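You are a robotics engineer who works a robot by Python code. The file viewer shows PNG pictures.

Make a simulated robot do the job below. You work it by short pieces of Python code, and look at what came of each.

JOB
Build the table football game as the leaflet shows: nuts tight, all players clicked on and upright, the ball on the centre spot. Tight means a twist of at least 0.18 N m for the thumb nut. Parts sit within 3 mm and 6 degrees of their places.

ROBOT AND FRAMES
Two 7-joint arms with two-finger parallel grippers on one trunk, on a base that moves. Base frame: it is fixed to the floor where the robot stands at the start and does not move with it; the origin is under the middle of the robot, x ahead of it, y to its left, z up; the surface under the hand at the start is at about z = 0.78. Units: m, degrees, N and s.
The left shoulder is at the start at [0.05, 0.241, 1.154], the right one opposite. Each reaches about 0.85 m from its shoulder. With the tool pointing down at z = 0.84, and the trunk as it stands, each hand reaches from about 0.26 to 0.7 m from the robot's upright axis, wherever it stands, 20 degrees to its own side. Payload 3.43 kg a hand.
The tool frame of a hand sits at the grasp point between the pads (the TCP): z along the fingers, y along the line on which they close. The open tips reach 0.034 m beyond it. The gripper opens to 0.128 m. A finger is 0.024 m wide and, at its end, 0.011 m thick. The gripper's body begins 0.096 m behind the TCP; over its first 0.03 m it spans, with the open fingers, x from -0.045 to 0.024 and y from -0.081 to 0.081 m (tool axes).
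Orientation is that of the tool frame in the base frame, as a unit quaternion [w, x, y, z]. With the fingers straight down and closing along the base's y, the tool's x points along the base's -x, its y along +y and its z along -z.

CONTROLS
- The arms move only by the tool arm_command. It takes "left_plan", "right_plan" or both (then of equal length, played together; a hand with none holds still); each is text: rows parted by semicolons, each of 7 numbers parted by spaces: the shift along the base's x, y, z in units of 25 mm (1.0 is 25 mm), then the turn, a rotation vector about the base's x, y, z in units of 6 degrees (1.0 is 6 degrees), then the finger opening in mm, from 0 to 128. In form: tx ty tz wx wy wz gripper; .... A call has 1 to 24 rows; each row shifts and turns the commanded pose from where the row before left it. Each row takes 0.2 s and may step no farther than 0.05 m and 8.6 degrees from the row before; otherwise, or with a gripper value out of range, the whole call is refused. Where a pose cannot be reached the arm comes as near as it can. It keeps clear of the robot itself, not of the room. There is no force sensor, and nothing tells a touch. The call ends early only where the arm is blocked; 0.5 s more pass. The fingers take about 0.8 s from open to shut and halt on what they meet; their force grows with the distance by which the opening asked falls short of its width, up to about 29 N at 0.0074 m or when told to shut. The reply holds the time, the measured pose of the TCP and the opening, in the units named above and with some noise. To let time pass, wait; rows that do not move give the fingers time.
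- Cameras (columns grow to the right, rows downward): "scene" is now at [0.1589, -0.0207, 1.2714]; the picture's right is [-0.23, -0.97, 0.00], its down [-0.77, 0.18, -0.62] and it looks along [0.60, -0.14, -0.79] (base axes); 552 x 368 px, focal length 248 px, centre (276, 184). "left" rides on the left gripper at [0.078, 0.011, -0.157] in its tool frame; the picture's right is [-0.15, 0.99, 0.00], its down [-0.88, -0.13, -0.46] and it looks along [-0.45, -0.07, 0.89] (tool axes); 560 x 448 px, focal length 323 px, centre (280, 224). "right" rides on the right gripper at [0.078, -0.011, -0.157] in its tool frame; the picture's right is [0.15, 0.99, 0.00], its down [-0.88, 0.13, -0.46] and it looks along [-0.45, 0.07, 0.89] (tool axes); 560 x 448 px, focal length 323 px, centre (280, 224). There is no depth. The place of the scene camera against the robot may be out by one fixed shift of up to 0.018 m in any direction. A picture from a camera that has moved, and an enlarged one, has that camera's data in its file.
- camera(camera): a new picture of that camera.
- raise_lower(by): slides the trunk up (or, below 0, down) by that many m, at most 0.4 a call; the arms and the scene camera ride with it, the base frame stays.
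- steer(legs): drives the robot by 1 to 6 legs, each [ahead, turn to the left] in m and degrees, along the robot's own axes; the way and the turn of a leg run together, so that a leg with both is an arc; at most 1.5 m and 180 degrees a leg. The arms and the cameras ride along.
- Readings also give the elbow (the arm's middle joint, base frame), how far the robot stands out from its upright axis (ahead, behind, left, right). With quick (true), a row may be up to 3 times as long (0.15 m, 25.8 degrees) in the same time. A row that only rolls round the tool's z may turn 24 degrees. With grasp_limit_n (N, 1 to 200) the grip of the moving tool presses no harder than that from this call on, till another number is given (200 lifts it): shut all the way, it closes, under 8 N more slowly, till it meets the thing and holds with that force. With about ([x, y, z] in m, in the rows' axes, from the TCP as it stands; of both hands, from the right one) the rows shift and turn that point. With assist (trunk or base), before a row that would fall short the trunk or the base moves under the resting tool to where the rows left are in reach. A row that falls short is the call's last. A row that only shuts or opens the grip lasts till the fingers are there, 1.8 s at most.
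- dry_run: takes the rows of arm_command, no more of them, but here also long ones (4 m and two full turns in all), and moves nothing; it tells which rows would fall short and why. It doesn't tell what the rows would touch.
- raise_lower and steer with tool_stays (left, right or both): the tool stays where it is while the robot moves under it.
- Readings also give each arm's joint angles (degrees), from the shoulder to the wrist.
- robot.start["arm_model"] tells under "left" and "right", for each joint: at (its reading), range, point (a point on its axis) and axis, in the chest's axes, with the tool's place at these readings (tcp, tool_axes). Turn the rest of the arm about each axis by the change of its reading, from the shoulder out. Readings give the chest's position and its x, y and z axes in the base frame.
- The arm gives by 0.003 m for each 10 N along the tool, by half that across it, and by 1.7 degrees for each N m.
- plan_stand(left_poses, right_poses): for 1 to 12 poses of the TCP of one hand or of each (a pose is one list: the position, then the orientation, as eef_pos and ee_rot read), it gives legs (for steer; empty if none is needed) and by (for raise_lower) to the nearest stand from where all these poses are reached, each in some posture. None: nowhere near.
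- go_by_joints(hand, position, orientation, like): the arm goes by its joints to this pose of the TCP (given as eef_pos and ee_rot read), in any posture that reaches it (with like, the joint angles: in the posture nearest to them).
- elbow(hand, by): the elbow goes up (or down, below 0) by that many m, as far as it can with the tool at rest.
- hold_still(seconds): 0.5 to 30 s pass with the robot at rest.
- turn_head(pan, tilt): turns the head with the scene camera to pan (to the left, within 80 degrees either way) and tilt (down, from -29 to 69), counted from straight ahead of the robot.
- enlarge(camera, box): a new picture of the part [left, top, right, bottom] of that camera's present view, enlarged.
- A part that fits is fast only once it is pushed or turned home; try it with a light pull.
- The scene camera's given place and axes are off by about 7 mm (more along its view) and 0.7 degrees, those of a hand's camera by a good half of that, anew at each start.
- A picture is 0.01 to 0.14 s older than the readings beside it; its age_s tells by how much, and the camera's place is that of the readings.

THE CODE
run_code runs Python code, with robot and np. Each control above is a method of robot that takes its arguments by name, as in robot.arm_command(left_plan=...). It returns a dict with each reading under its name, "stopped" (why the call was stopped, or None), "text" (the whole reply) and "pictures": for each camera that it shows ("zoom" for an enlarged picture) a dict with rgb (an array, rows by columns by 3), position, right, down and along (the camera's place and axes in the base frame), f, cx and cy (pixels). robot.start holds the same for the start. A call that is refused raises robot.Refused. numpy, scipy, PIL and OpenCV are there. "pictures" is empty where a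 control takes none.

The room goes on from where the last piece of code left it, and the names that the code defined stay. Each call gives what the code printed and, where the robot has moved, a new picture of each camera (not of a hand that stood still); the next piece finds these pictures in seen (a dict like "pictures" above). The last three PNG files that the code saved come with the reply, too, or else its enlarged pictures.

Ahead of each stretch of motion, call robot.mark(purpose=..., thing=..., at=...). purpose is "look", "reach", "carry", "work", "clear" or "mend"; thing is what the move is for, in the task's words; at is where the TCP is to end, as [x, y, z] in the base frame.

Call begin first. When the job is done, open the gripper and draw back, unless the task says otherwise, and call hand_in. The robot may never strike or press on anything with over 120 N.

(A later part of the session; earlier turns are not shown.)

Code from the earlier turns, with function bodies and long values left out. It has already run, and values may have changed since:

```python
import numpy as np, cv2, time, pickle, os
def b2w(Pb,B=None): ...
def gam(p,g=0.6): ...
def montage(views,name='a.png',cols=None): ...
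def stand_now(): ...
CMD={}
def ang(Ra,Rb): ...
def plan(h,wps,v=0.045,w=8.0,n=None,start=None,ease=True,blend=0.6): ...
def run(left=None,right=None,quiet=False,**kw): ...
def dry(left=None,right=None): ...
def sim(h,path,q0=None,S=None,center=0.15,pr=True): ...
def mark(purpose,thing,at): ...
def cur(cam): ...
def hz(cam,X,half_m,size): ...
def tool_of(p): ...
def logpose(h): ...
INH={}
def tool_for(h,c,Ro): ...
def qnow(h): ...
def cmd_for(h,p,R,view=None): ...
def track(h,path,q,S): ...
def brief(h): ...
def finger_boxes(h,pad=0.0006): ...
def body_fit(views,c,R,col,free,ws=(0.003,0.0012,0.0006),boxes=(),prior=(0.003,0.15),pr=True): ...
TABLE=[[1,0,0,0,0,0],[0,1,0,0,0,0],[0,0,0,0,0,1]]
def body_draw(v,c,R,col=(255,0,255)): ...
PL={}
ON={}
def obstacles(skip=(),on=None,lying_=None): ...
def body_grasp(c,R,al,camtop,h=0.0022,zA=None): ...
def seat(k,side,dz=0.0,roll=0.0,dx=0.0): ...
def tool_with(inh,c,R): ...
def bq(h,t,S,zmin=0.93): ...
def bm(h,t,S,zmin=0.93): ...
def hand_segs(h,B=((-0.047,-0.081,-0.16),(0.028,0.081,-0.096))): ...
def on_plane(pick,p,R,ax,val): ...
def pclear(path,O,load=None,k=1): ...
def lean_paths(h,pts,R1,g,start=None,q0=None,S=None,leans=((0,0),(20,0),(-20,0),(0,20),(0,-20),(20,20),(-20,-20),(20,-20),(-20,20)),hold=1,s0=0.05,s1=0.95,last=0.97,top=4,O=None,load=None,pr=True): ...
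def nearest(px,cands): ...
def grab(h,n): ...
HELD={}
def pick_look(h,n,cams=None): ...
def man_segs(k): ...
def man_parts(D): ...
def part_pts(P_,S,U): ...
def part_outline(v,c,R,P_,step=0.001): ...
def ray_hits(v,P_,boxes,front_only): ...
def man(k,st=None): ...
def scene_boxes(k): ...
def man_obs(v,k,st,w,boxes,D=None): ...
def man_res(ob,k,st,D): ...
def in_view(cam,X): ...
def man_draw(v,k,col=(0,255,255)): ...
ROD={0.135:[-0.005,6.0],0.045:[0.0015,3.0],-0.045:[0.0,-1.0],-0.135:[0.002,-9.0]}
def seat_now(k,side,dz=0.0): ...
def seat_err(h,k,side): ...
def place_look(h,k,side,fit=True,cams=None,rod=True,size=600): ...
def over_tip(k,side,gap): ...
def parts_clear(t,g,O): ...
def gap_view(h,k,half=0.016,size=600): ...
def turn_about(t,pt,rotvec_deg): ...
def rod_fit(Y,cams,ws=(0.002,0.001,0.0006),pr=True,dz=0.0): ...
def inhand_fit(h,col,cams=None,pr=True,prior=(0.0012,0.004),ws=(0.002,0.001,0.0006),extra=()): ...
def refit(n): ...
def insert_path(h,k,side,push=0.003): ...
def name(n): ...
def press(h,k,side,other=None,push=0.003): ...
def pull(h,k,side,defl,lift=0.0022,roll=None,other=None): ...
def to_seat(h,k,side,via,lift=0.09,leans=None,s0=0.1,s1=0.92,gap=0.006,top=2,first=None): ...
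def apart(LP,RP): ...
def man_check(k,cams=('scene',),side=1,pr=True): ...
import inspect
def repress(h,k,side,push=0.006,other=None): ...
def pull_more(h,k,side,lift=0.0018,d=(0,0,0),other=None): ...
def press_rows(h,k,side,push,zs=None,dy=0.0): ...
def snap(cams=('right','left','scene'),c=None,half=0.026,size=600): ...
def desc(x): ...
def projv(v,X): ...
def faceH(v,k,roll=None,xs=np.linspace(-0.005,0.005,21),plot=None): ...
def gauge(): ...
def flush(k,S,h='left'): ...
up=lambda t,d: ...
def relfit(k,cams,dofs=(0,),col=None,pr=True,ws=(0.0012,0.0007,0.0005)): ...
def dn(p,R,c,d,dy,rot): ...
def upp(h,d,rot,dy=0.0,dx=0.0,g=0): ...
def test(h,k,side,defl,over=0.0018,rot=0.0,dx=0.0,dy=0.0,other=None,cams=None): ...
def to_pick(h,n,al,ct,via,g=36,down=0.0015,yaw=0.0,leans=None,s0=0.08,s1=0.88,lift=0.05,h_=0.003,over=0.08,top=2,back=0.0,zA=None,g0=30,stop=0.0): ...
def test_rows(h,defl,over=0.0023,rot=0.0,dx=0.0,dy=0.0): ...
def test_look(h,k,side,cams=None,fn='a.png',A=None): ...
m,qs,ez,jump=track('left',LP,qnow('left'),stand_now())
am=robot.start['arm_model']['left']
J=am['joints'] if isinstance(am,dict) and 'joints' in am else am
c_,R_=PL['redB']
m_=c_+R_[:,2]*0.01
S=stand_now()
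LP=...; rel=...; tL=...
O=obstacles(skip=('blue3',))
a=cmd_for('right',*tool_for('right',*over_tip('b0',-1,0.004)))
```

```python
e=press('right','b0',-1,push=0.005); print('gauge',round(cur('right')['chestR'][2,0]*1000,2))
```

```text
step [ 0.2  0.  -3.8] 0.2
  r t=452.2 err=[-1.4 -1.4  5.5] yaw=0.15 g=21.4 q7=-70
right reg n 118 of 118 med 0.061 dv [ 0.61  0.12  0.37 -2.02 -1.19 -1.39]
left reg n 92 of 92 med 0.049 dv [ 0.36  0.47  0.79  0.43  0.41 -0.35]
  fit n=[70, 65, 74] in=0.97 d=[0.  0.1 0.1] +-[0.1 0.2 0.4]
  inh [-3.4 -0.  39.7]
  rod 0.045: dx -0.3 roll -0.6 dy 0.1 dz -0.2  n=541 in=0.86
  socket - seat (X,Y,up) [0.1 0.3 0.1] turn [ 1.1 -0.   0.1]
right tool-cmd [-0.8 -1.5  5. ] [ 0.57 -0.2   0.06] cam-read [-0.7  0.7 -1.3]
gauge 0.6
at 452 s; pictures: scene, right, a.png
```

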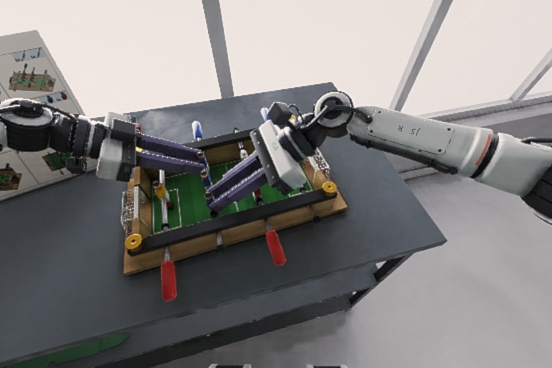

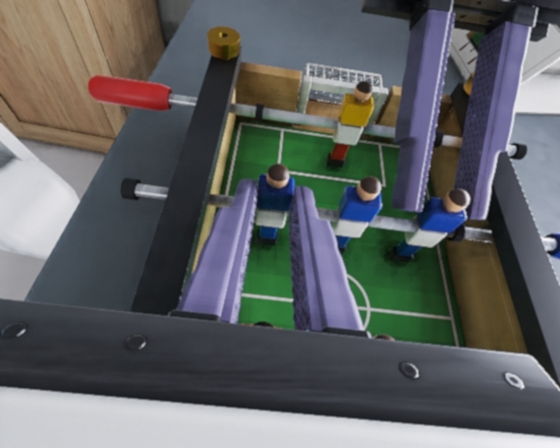

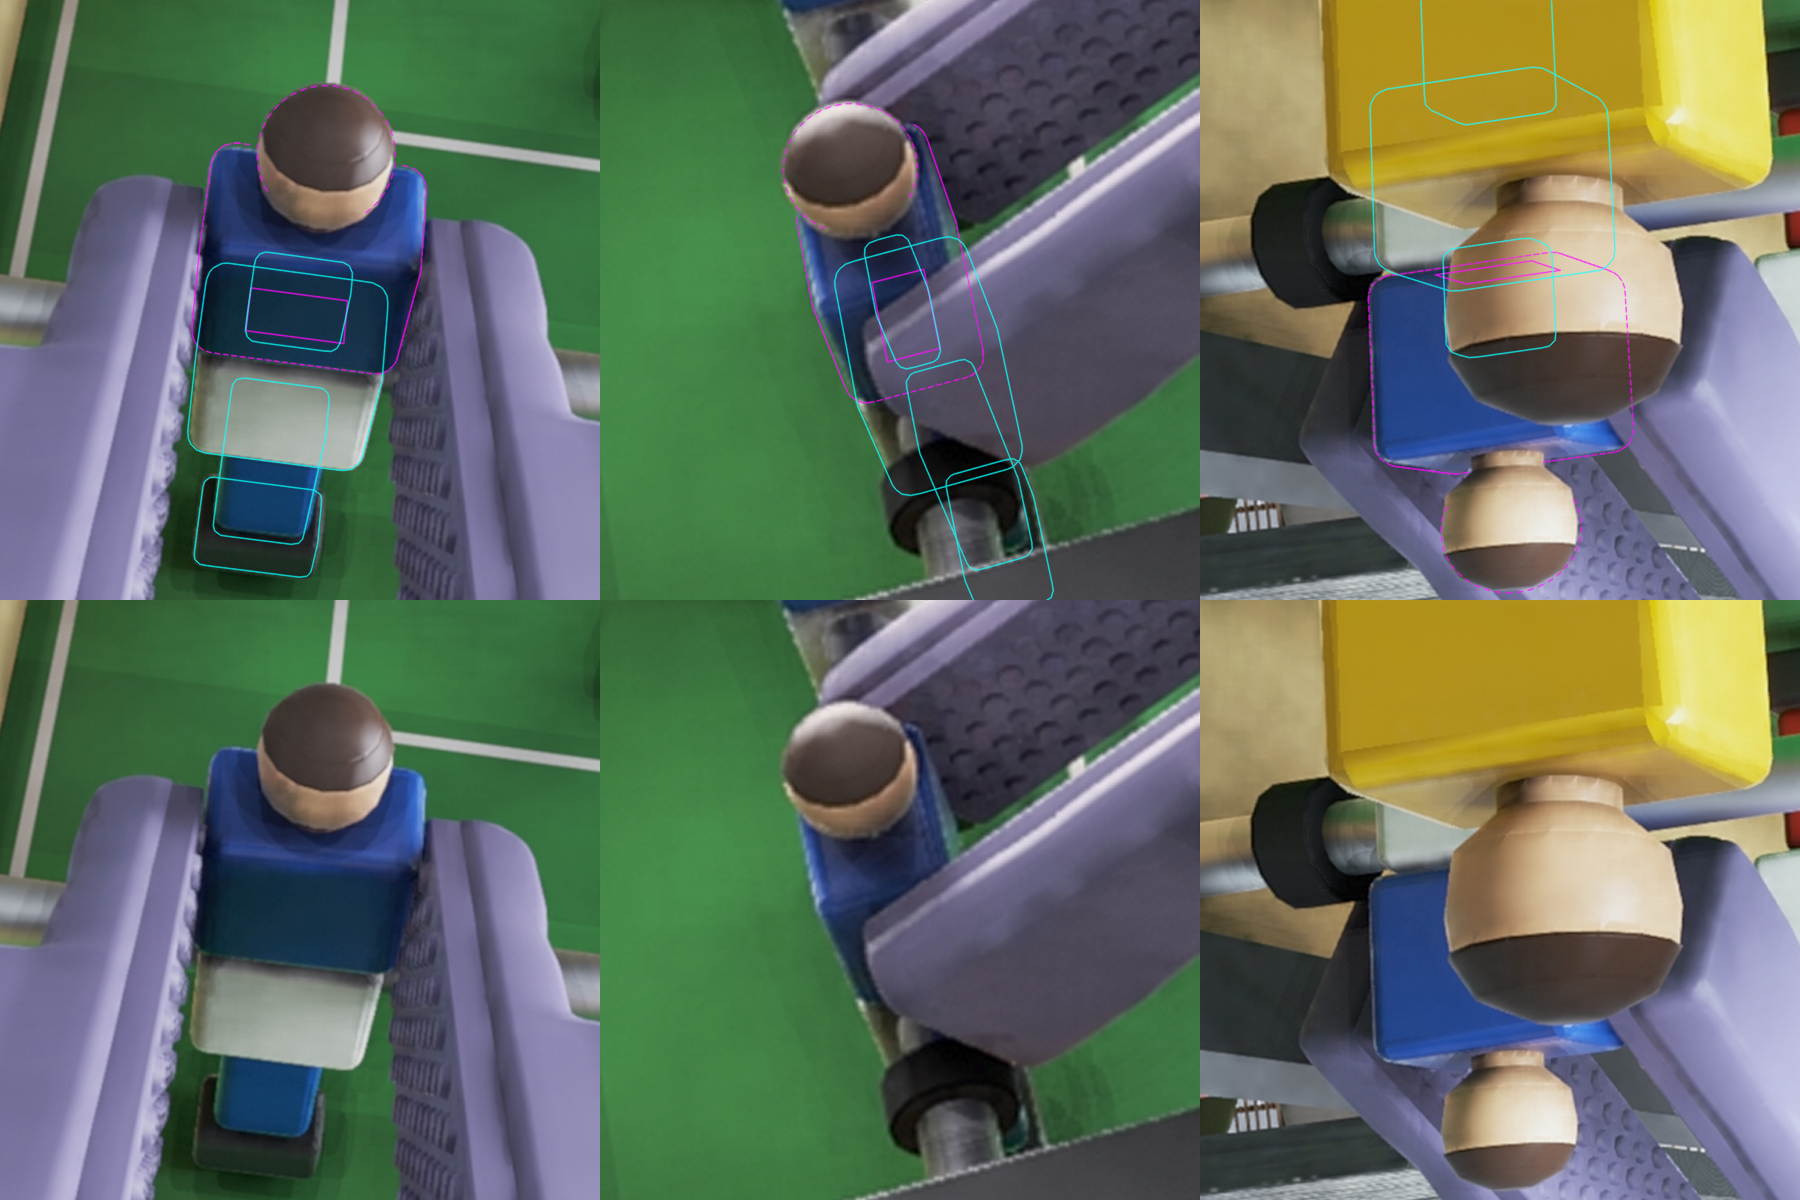

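```python
cc=man('b0')[0]+[0,0,0.008]; A=snap(('right','scene'),cc)
LP1=LP[:-2]; print(np.round((LP1[-1][0]-tL[0])*1000,1),round(ang(LP1[-1][1],tL[1]),1))
TR=test_rows('right',0.005,0.0023,dx=0.0003); RP=TR[:2]+[TR[1]]*(len(LP1)-3)+[TR[2]]
mark('reach',name('redB'),tL[0]); run(left=LP1,right=RP,quiet=True); brief('left'); brief('right'); print(np.round(qnow('left')))
test_look('right','b0',-1,fn='b.png',A=A)
pick_look('left','redB',cams=('left',))
```

```text
[ 0.   0.  27.1] 0.2
  l t=457.1 err=[-0.3 -2.2 -0.9] yaw=0.04 g=36.3 q7=93
  r t=457.1 err=[-1.5 -0.4 -1.3] yaw=0.01 g=21.3 q7=-68
[  90.   40. -122.   71. -137.   44.   93.]
right reg n 131 of 131 med 0.051 dv [ 0.66 -0.24  0.03  0.7  -1.33 -0.5 ]
right tool-cmd [-1.6 -0.7 -1.1] [-0.05  0.21  0.02] cam-read [-1.3 -0.6 -0. ]
gauge -0.1
  rod 0.045: dx -0.9 roll -1.0 dy 0.5 dz 0.2  n=351 in=0.76
  socket - seat (X,Y,up) [0.1 0.2 0.5] turn [0.9 0.3 0. ]
left tool-cmd [-0.2 -2.7 -1.1] [-0.22 -0.08  0.01] cam-read [ 0.1 -0.8 -0.5]
  fit n=[115] in=0.77 d=[-1.2 -1.6  0.7] +-[0.1 0.1 0.6]
corner A in body (x,y,z) [ 3.1 21.7 15.7] over table 29.0 g 36.3
at 457 s; pictures: scene, left, b.png, a.png
```

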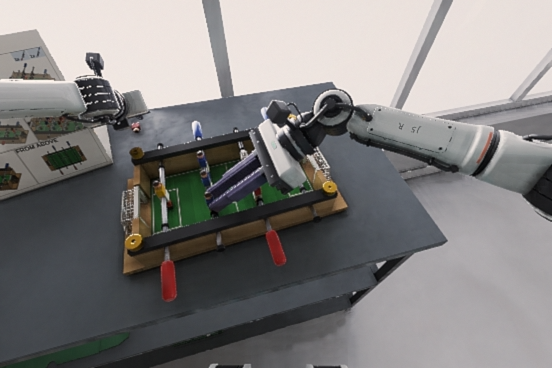

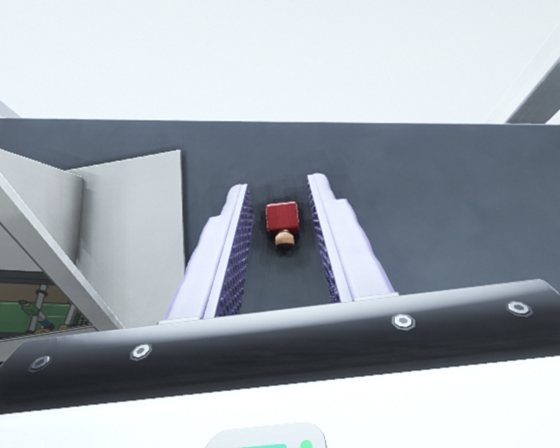

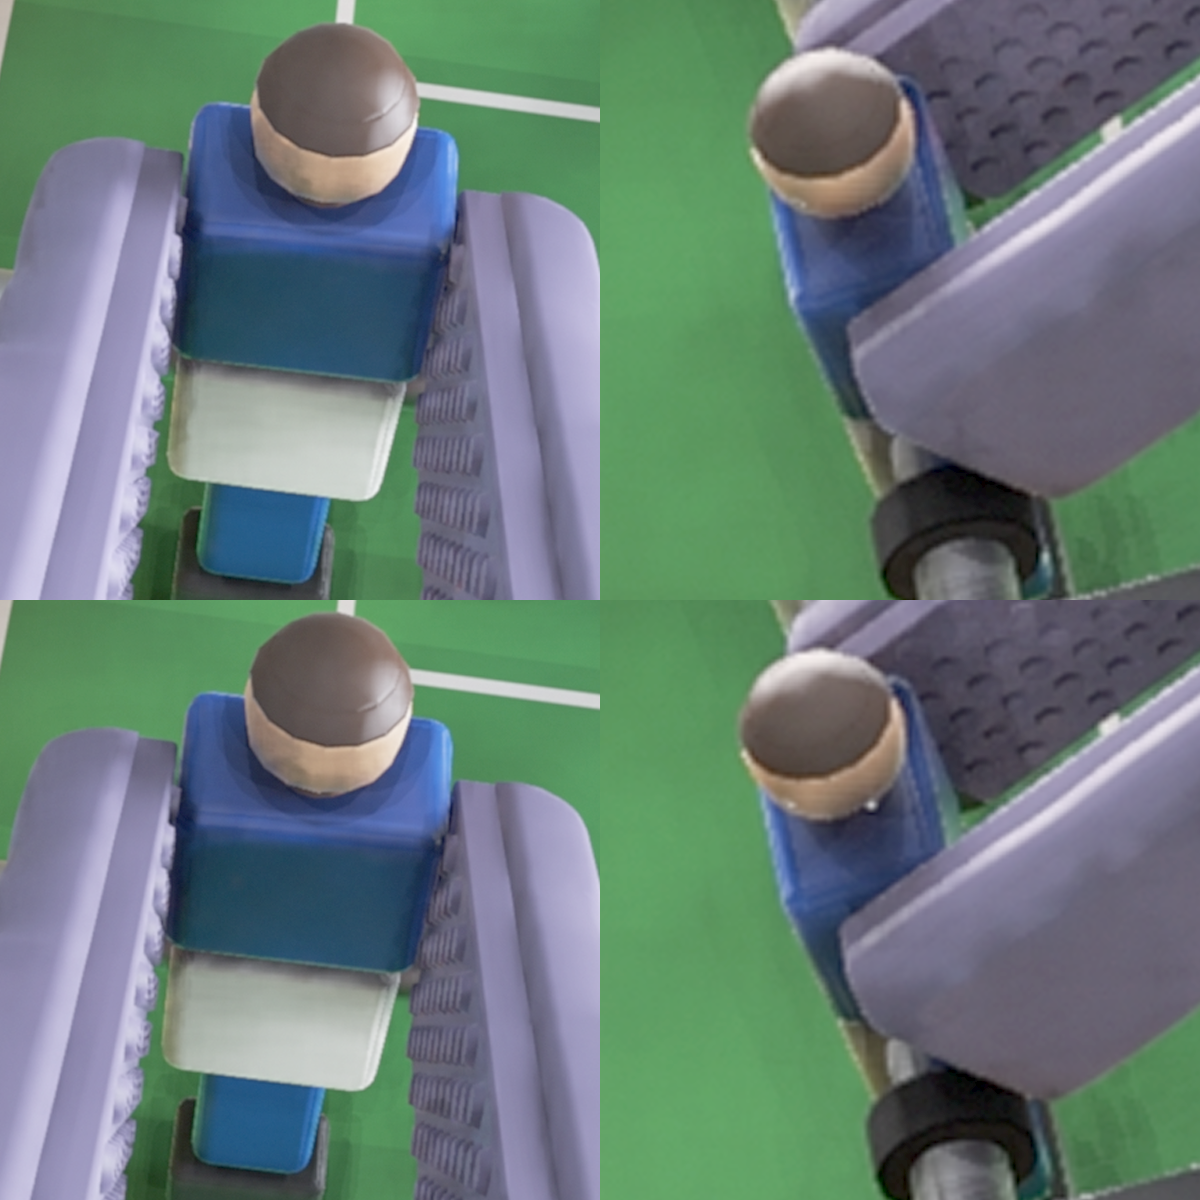

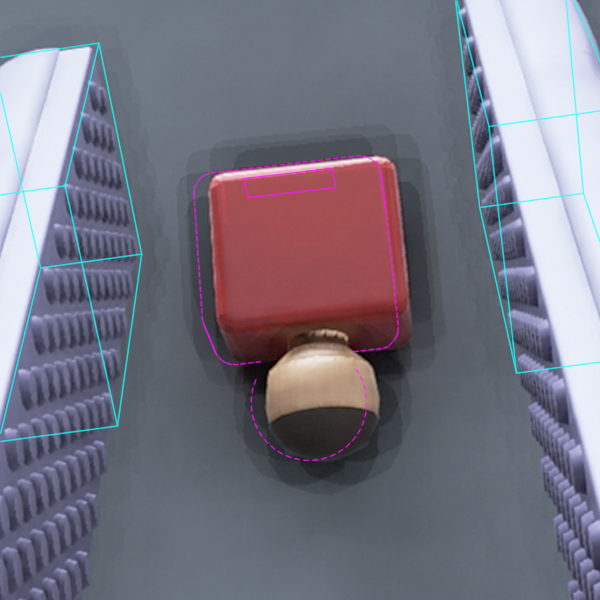

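```python
c_,R_=PL['redB']; v=hz('left',c_+R_[:,2]*0.015,0.035,600); PL['redB']=body_fit([v],c_,R_,'r',TABLE,boxes=finger_boxes('left'))
p,R,g=CMD['left']; t=(p+[-0.0008,0.0005,-0.0262],R)
print(parts_clear((t[0]+tool_of(cur('left'))[0]-p,R),0.036,obstacles(skip=('redB','blue3'))))
A=snap(('right','scene'),cc)
LP=[(p+(t[0]-p)*s,R,36) for s in (0.5,0.85,1.0)]; RP=[upp('right',0.0013,0,dx=0.0006)]*3
mark('reach',name('redB'),t[0]); run(left=LP,right=RP,quiet=True); brief('left'); brief('right')
test_look('right','b0',-1,fn='b.png',A=A)
pick_look('left','redB',cams=('left',))
```

```text
fit n=[115] in=0.76 d=[-1.2 -1.6  0.6] +-[0.1 0.1 0.6]
{'finger': (41, 'leaflet'), 'body': (18, 'leaflet'), 'cam': (63, 'leaflet')}
  l t=458.6 err=[ 0.1  0.5 -2. ] yaw=-0.12 g=36.3 q7=95
  r t=458.6 err=[-2.3 -0.3  1. ] yaw=0.07 g=21.3 q7=-68
right reg n 127 of 127 med 0.05 dv [ 0.67 -0.13 -0.39  0.32 -0.45 -0.11]
right tool-cmd [-1.4 -0.4 -0.3] [ 0.09 -0.05 -0.02] cam-read [ 0.1 -0.  -1.9]
gauge 0.0
  rod 0.045: dx 0.1 roll -3.7 dy 0.2 dz -0.2  n=363 in=0.80
  socket - seat (X,Y,up) [-0.1  0.3  3.2] turn [ 3.7  0.1 -0. ]
left tool-cmd [-0.2 -0.7 -2. ] [-0.2  -0.05 -0.12] cam-read [-0.6 -2.7 -0. ]
  fit n=[111] in=0.75 d=[ 0.3  1.6 -0.4] +-[0.1 0.1 0.6]
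corner A in body (x,y,z) [-1.  -5.4 15.5] over table 1.9 g 36.3
at 459 s; pictures: scene, left, b.png, a.png
```

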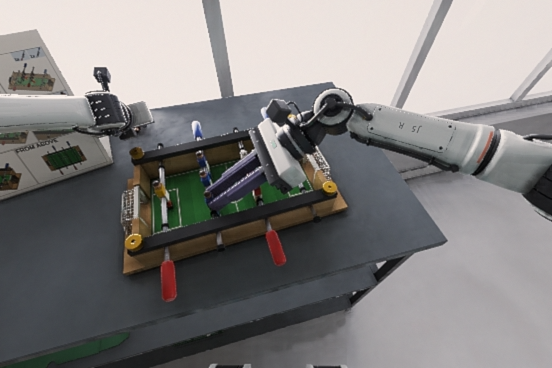

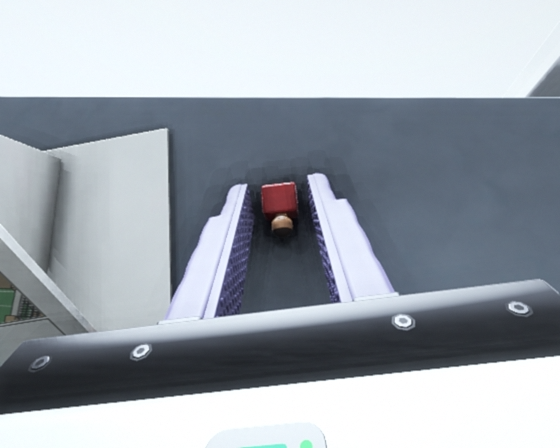

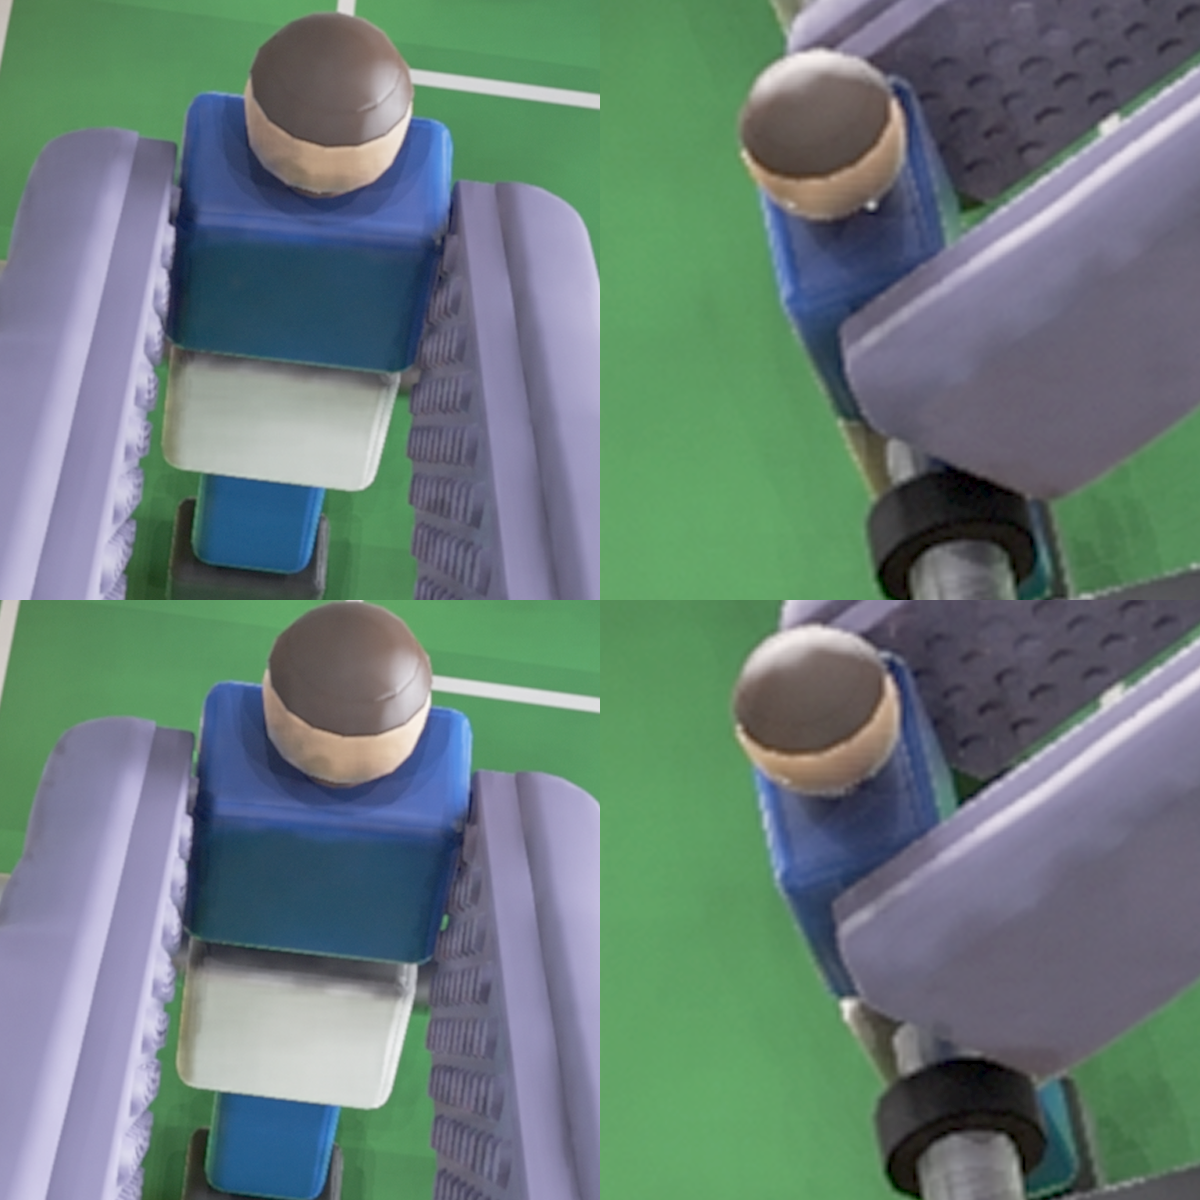

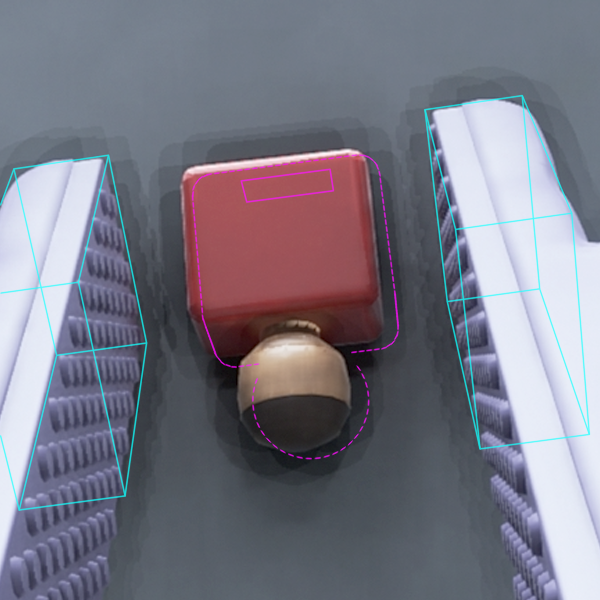

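```python
p,R,g=CMD['left']
RP=[upp('right',0.004,0),upp('right',0.009,0),upp('right',0.0115,0)]
mark('mend',name('blue3'),RP[-1][0]); run(left=[(p,R,0)]*3,right=RP,quiet=True); brief('left'); brief('right')
e=place_look('right','b0',-1,cams=['right','scene']); logpose('right')
```

```text
l t=459.5 err=[ 0.1  0.6 -2. ] yaw=-0.12 g=21.6 q7=95
  r t=459.5 err=[-0.3 -1.4 -1.8] yaw=0.07 g=21.3 q7=-67
right reg n 121 of 121 med 0.04 dv [ 0.77  0.14  0.67  0.16 -0.37 -1.52]
  fit n=[72, 79] in=0.89 d=[ 0.1 -0.2 -0.1] +-[0.1 0.2 0.5]
  inh [-3.4 -0.  39.5]
  rod 0.045: dx 0.1 roll -4.2 dy 0.3 dz -0.2  n=356 in=0.79
  socket - seat (X,Y,up) [ 1.1 -1.1 13.9] turn [4.1 0.1 0. ]
right tool-cmd [-0.3 -1.  -1.2] [ 0.09 -0.03  0.  ] cam-read [-1.8  0.5 -0.3]
at 460 s; pictures: scene, right, left, a.png
```

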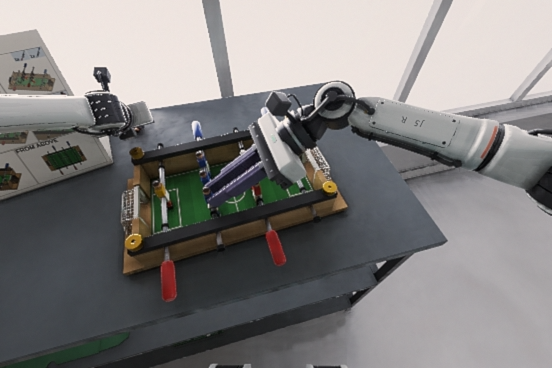

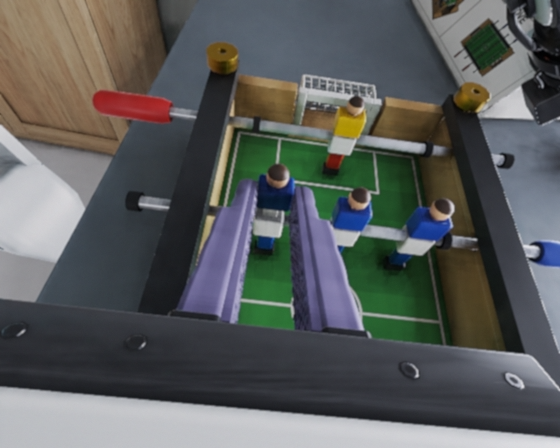

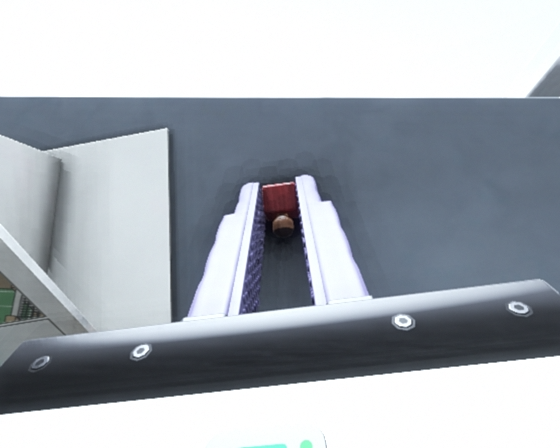

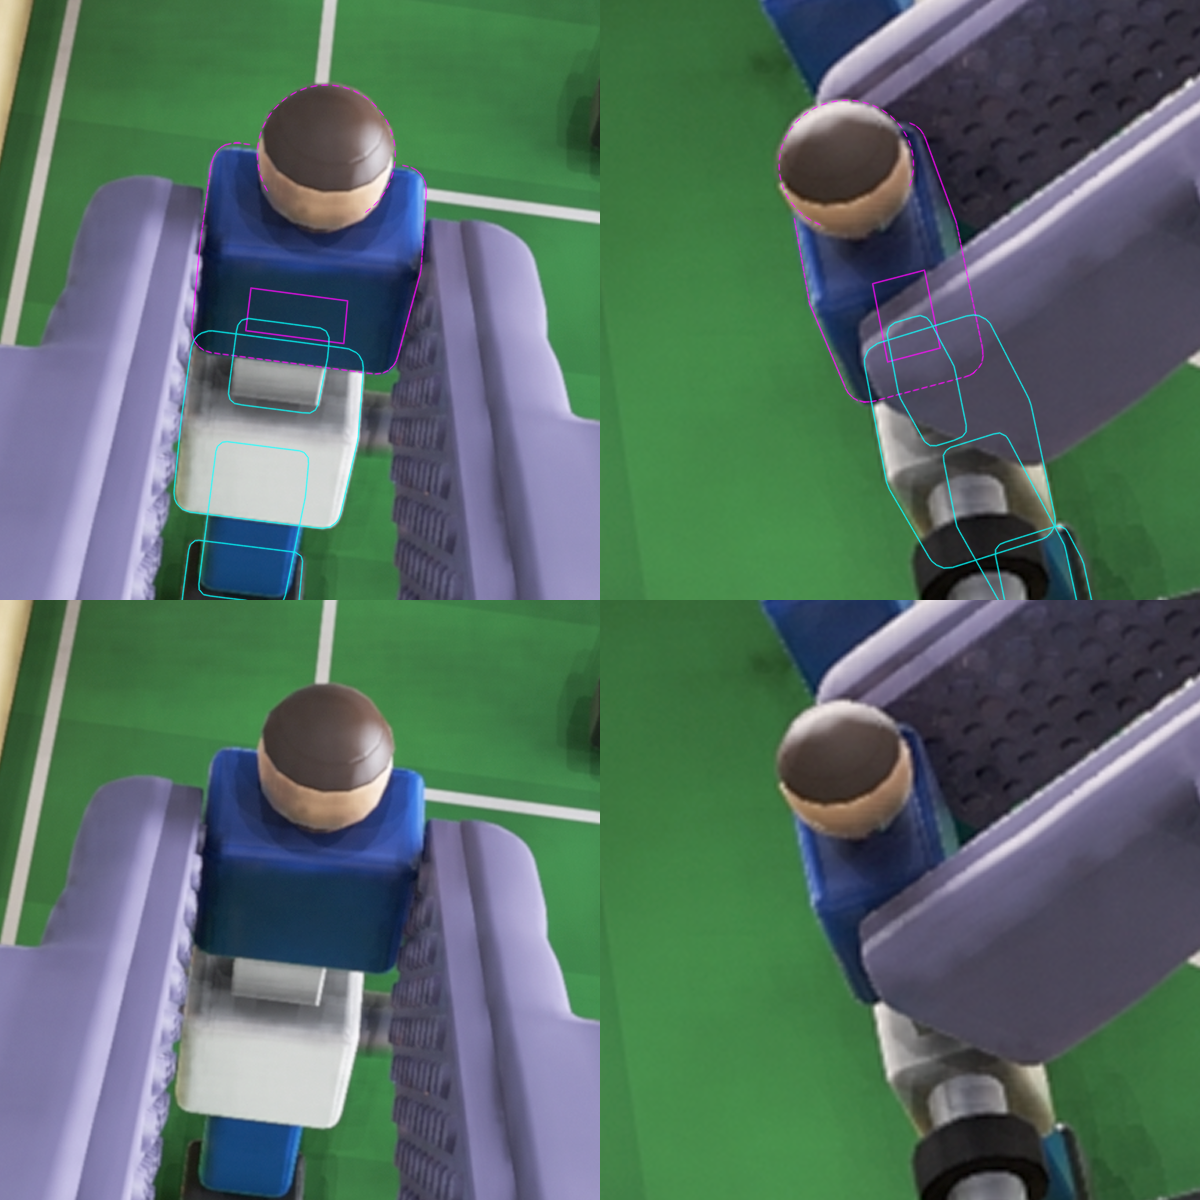

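```python
c_,R_=PL['redB']; v=hz('left',c_+R_[:,2]*0.015,0.035,600); c2,R2=body_fit([v],c_,R_,'r',TABLE,boxes=finger_boxes('left')); PL['redB']=(c2,R2); grab('left','redB'); print(np.round(INH['left'][0]*1000,1))
montage([gam(body_draw(v,c2,R2),0.7)],'b.png',1)
e=press('right','b0',-1,push=0.0045); print('gauge',round(cur('right')['chestR'][2,0]*1000,2))
```

```text
fit n=[57] in=0.81 d=[0.3 1.7 1.6] +-[0.1 0.3 1.1]
[ 2.5  0.  42. ]
  step [-1.   0.8 -1.5] 0.1
  r t=461.2 err=[-1.2 -0.9  2.6] yaw=-0.02 g=21.3 q7=-69
right reg n 132 of 132 med 0.054 dv [ 0.47  0.14  0.85 -0.06 -1.11  0.16]
  fit n=[72, 68] in=0.93 d=[0.  0.  0.2] +-[0.2 0.2 0.5]
  inh [-3.3 -0.  39.6]
  rod 0.045: dx -0.7 roll -0.4 dy 0.6 dz -0.2  n=355 in=0.76
  socket - seat (X,Y,up) [0.  0.1 0.4] turn [1.  0.1 0. ]
right tool-cmd [-1.  -0.7  3.4] [ 0.5  -0.01  0.  ] cam-read [-0.2  0.6  0.1]
gauge 0.6
at 461 s; pictures: scene, right, b.png, a.png
```

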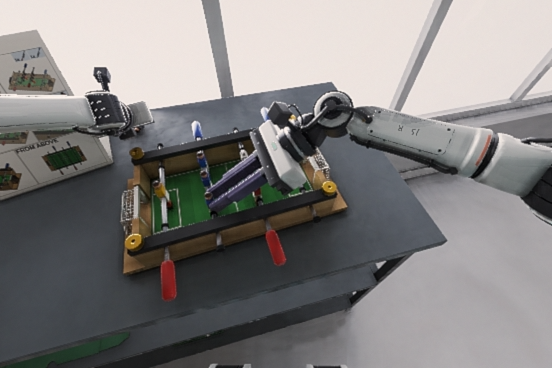

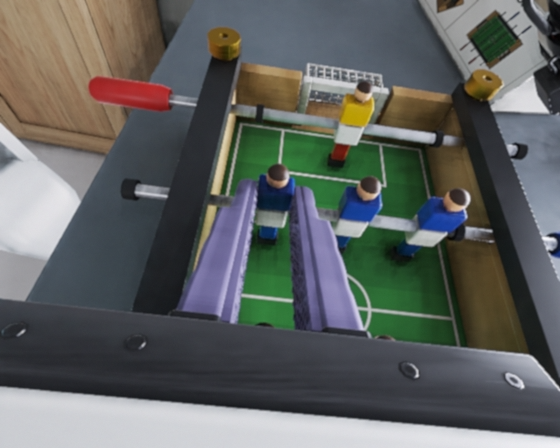

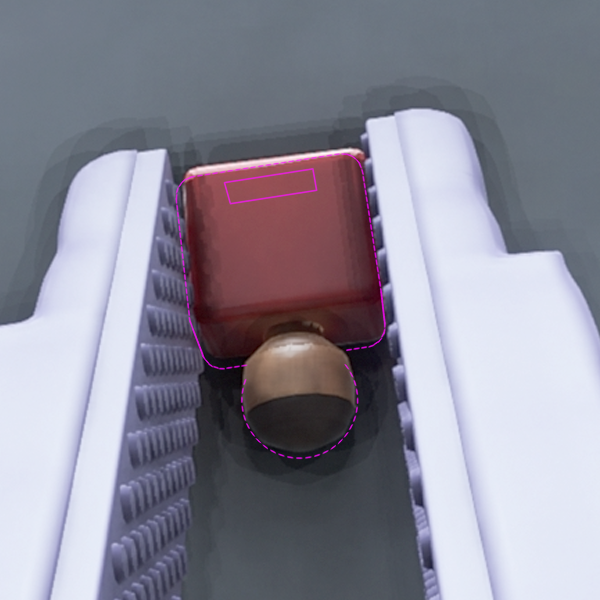

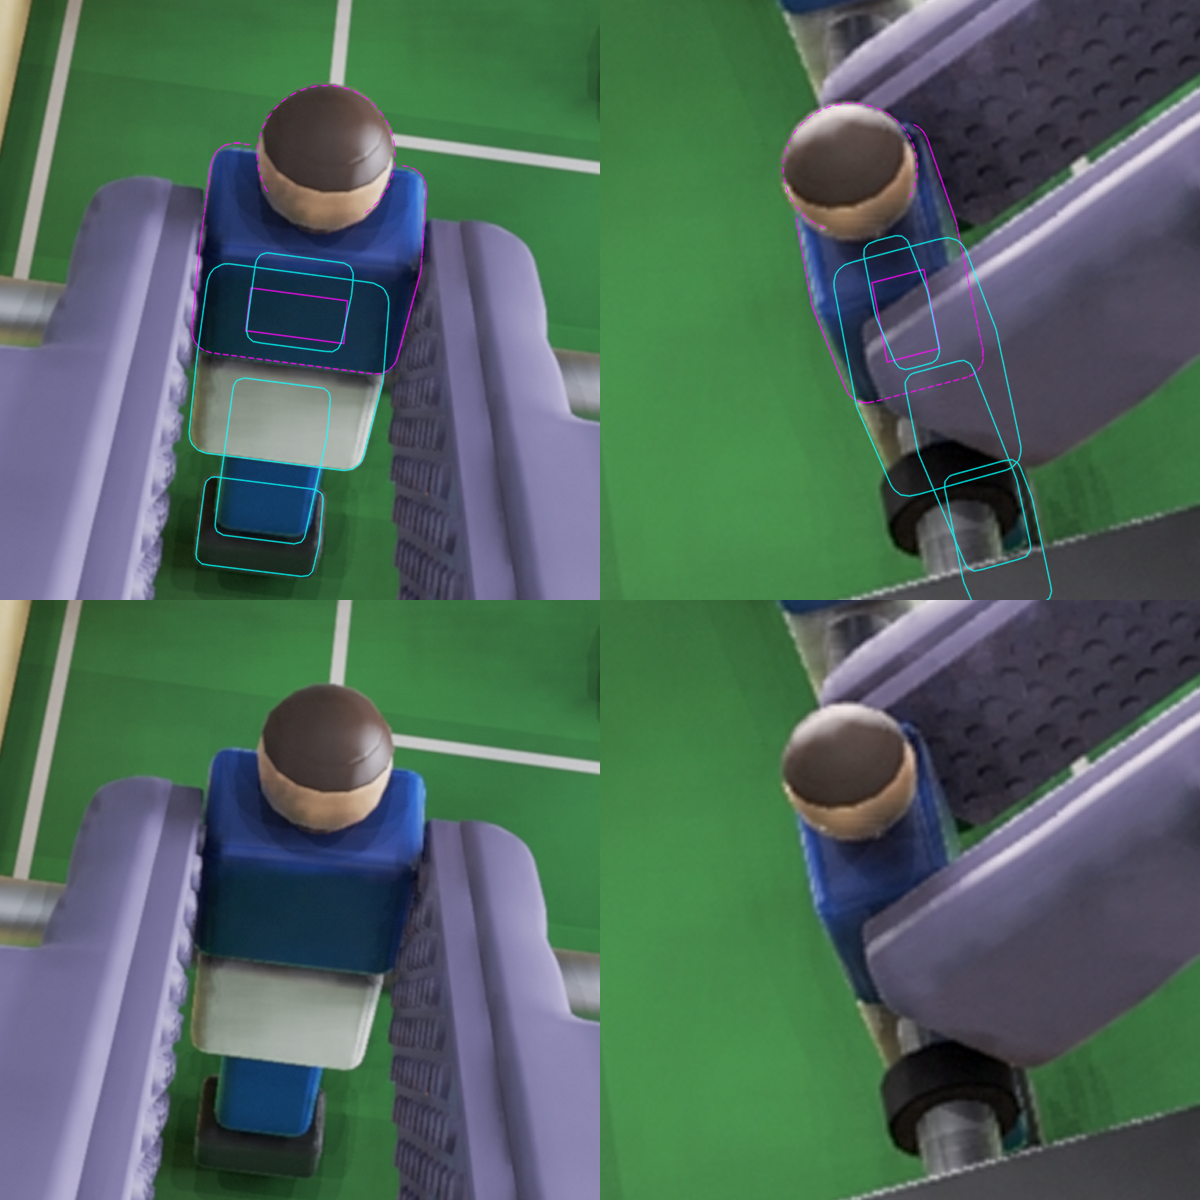

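```python
A=snap(('right','scene'),cc)
tr=upp('right',0.003,0,dx=0.0007,dy=-0.0002); mark('work',name('blue3'),tr[0]); run(right=[tr],quiet=True)
run(right=[tr,up(tr,0.0014),up(tr,0.0028)],quiet=True,grasp_limit_n=2); brief('right'); ROD[0.045][0]+=0.0007
test_look('right','b0',-1,A=A)
B_=snap(('right','scene'),cc); print(faceH(A['right'],'b0'),faceH(B_['right'],'b0'))
```

```text
r t=463.3 err=[-1.2 -0.7 -0.7] yaw=0.09 g=22.1 q7=-68
right reg n 131 of 131 med 0.055 dv [ 0.76  0.44 -0.69  0.55  0.13 -0.51]
right tool-cmd [-1.2 -0.  -1.4] [0.15 0.04 0.  ] cam-read [-1.8  0.3 -0.2]
gauge -0.2
  rod 0.045: dx -0.4 roll -1.0 dy 0.6 dz 0.2  n=359 in=0.81
  socket - seat (X,Y,up) [0.1 0.3 0.7] turn [ 1.2  0.1 -0. ]
(np.float64(54.5), np.float64(5.27), np.float64(-10.42), np.float64(15.69)) (np.float64(55.2), np.float64(4.76), np.float64(-15.89), np.float64(20.66))
at 463 s; pictures: scene, a.png
```

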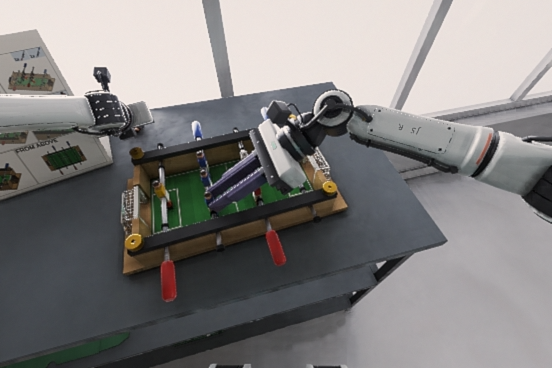

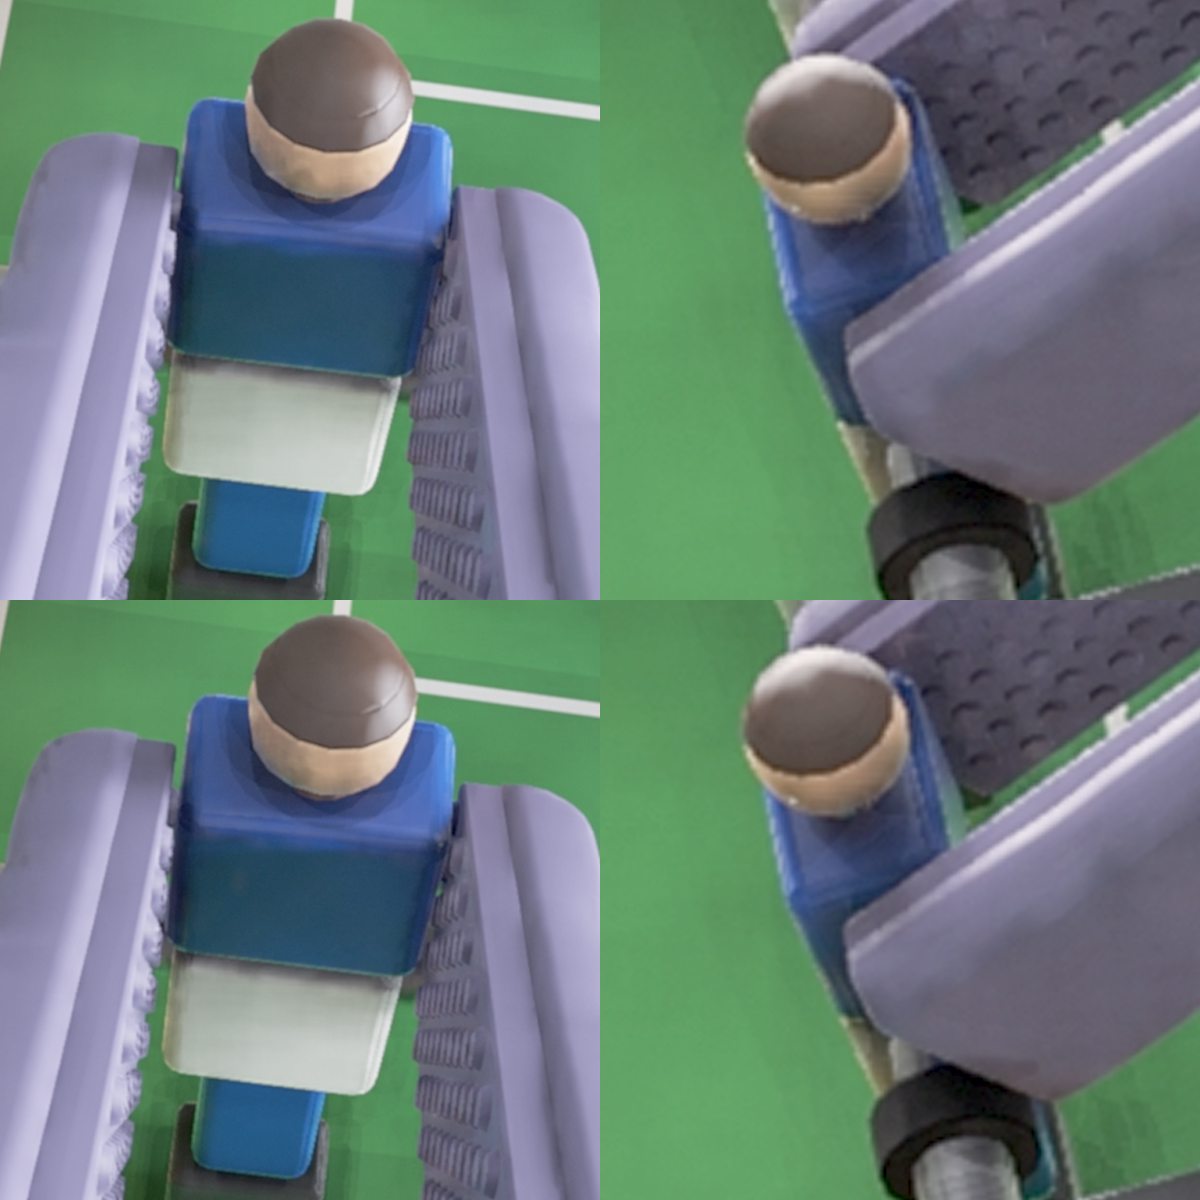

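```python
ON['b0']='blue3'; ROD[0.045]=[-0.0004,-1.0,0,0]
p,R,g=CMD['right']; p0=p-[0,0,0.0015]; rel=[(p0,R,0),(p0,R,30)]
HELD['right']=None
endR=b2w([-0.10,-0.20,0.20]); print(np.round(endR,3))
RP=plan('right',[(p0+[0,0,0.05]-R[:,2]*0.012,R,30),(endR,R,40)],start=rel[1])
O=obstacles(skip=('redB',)); cl=pclear(RP,O); print(len(RP),cl[:3],min(cl[2:])); sim('right',RP,center=0)
LP,tL=to_seat('left','r2',1,[np.array([-0.04,-0.06,0.11])],first=np.array([-0.005,-0.008,0.06]),top=4,s0=0.08,leans=((0,0),(0,20),(20,0),(20,20),(-20,0),(-20,20)))
print(len(LP),apart(LP,RP),[min(pclear(LP,{k:O[k]},INH['left'])[1:]) for k in ('leaflet','nut11','handle0.045','b2h')]); sim('left',LP,center=0)
```

```text
[ 0.479 -0.515  0.996]
8 [(5, 'finger', 'b0', 0), (28, 'finger', 'b0h', 1), (39, 'finger', 'r0h', 2)] (39, 'finger', 'r0h', 2)
sim right n=8 end=[73, 50, -70, 88, -46, 79, -75] margin=36@7 err=0.0 jump=5 elbz=1.04
  l lean(0, 0) n=19 roll=-102 m=23 ez=1.12 jump=5 [83, 48, -94, 94, -72, 44, 144] (7, 'load', 'r2t', 18)
  l lean(20, 20) n=19 roll=-102 m=23 ez=1.13 jump=8 [84, 48, -96, 94, -71, 43, 144] (7, 'load', 'r2t', 18)
  l lean(0, 20) n=20 roll=-102 m=24 ez=1.13 jump=7 [85, 47, -97, 94, -70, 42, 143] (7, 'load', 'r2t', 19)
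  l lean(20, 0) n=20 roll=-102 m=22 ez=1.12 jump=6 [82, 48, -93, 94, -73, 44, 144] (7, 'load', 'r2t', 19)
  ends (25, 'body', 'leaflet', 0) (17, 'load', 'r2t', 17) (7, 'load', 'r2t', 18) mid (34, 'finger', 'r1h', 16) seated {'finger': (13, 'rail1'), 'body': (52, 'b1h'), 'cam': (37, 'nut11')}
19 (153, 0) [(40, 'body', 'leaflet', 1), (52, 'body', 'nut11', 1), (44, 'load', 'handle0.045', 8), (40, 'finger', 'b2h', 18)]
sim left n=19 end=[83, 48, -94, 94, -72, 44, 144] margin=23@16 err=0.3 jump=5 elbz=1.12
at 463 s; pictures: none, as the robot has not moved
```

```python
mark('clear',name('blue3'),endR); run(right=rel,quiet=True)
mark('carry',name('redB'),LP[-1][0]); run(left=LP,right=RP,quiet=True,grasp_limit_n=200); brief('left'); brief('right'); del PL['redB']
e=place_look('left','r2',1); logpose('left')
```

```text
l t=469.3 err=[ 0.6 -2.  -0.4] yaw=0.13 g=21.5 q7=144
  r t=469.3 err=[-0.2 -0.4  0.3] yaw=0.07 g=39.8 q7=-76
left reg n 83 of 85 med 0.019 dv [-0.36  0.32 -0.03 -1.32  0.92 -1.16]
right reg n 119 of 119 med 0.031 dv [ 0.64 -0.5   0.82  0.15 -0.12  0.02]
  fit n=[59, 51, 91] in=0.95 d=[ 0.2  1.1 -0.8] +-[0.1 0.1 0.8]
  inh [ 2.5 -0.  43.1]
  rod -0.045: dx 0.1 roll -1.0 dy -0.1 dz -0.2  n=724 in=0.87
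  socket - seat (X,Y,up) [ 1.  -2.3 14. ] turn [ 0.3 -0.2  0.1]
left tool-cmd [ 0.6 -1.7 -0.1] [ 0.02 -0.18  0.08] cam-read [1.  0.2 0. ]
at 469 s; pictures: scene, right, left, a.png
```

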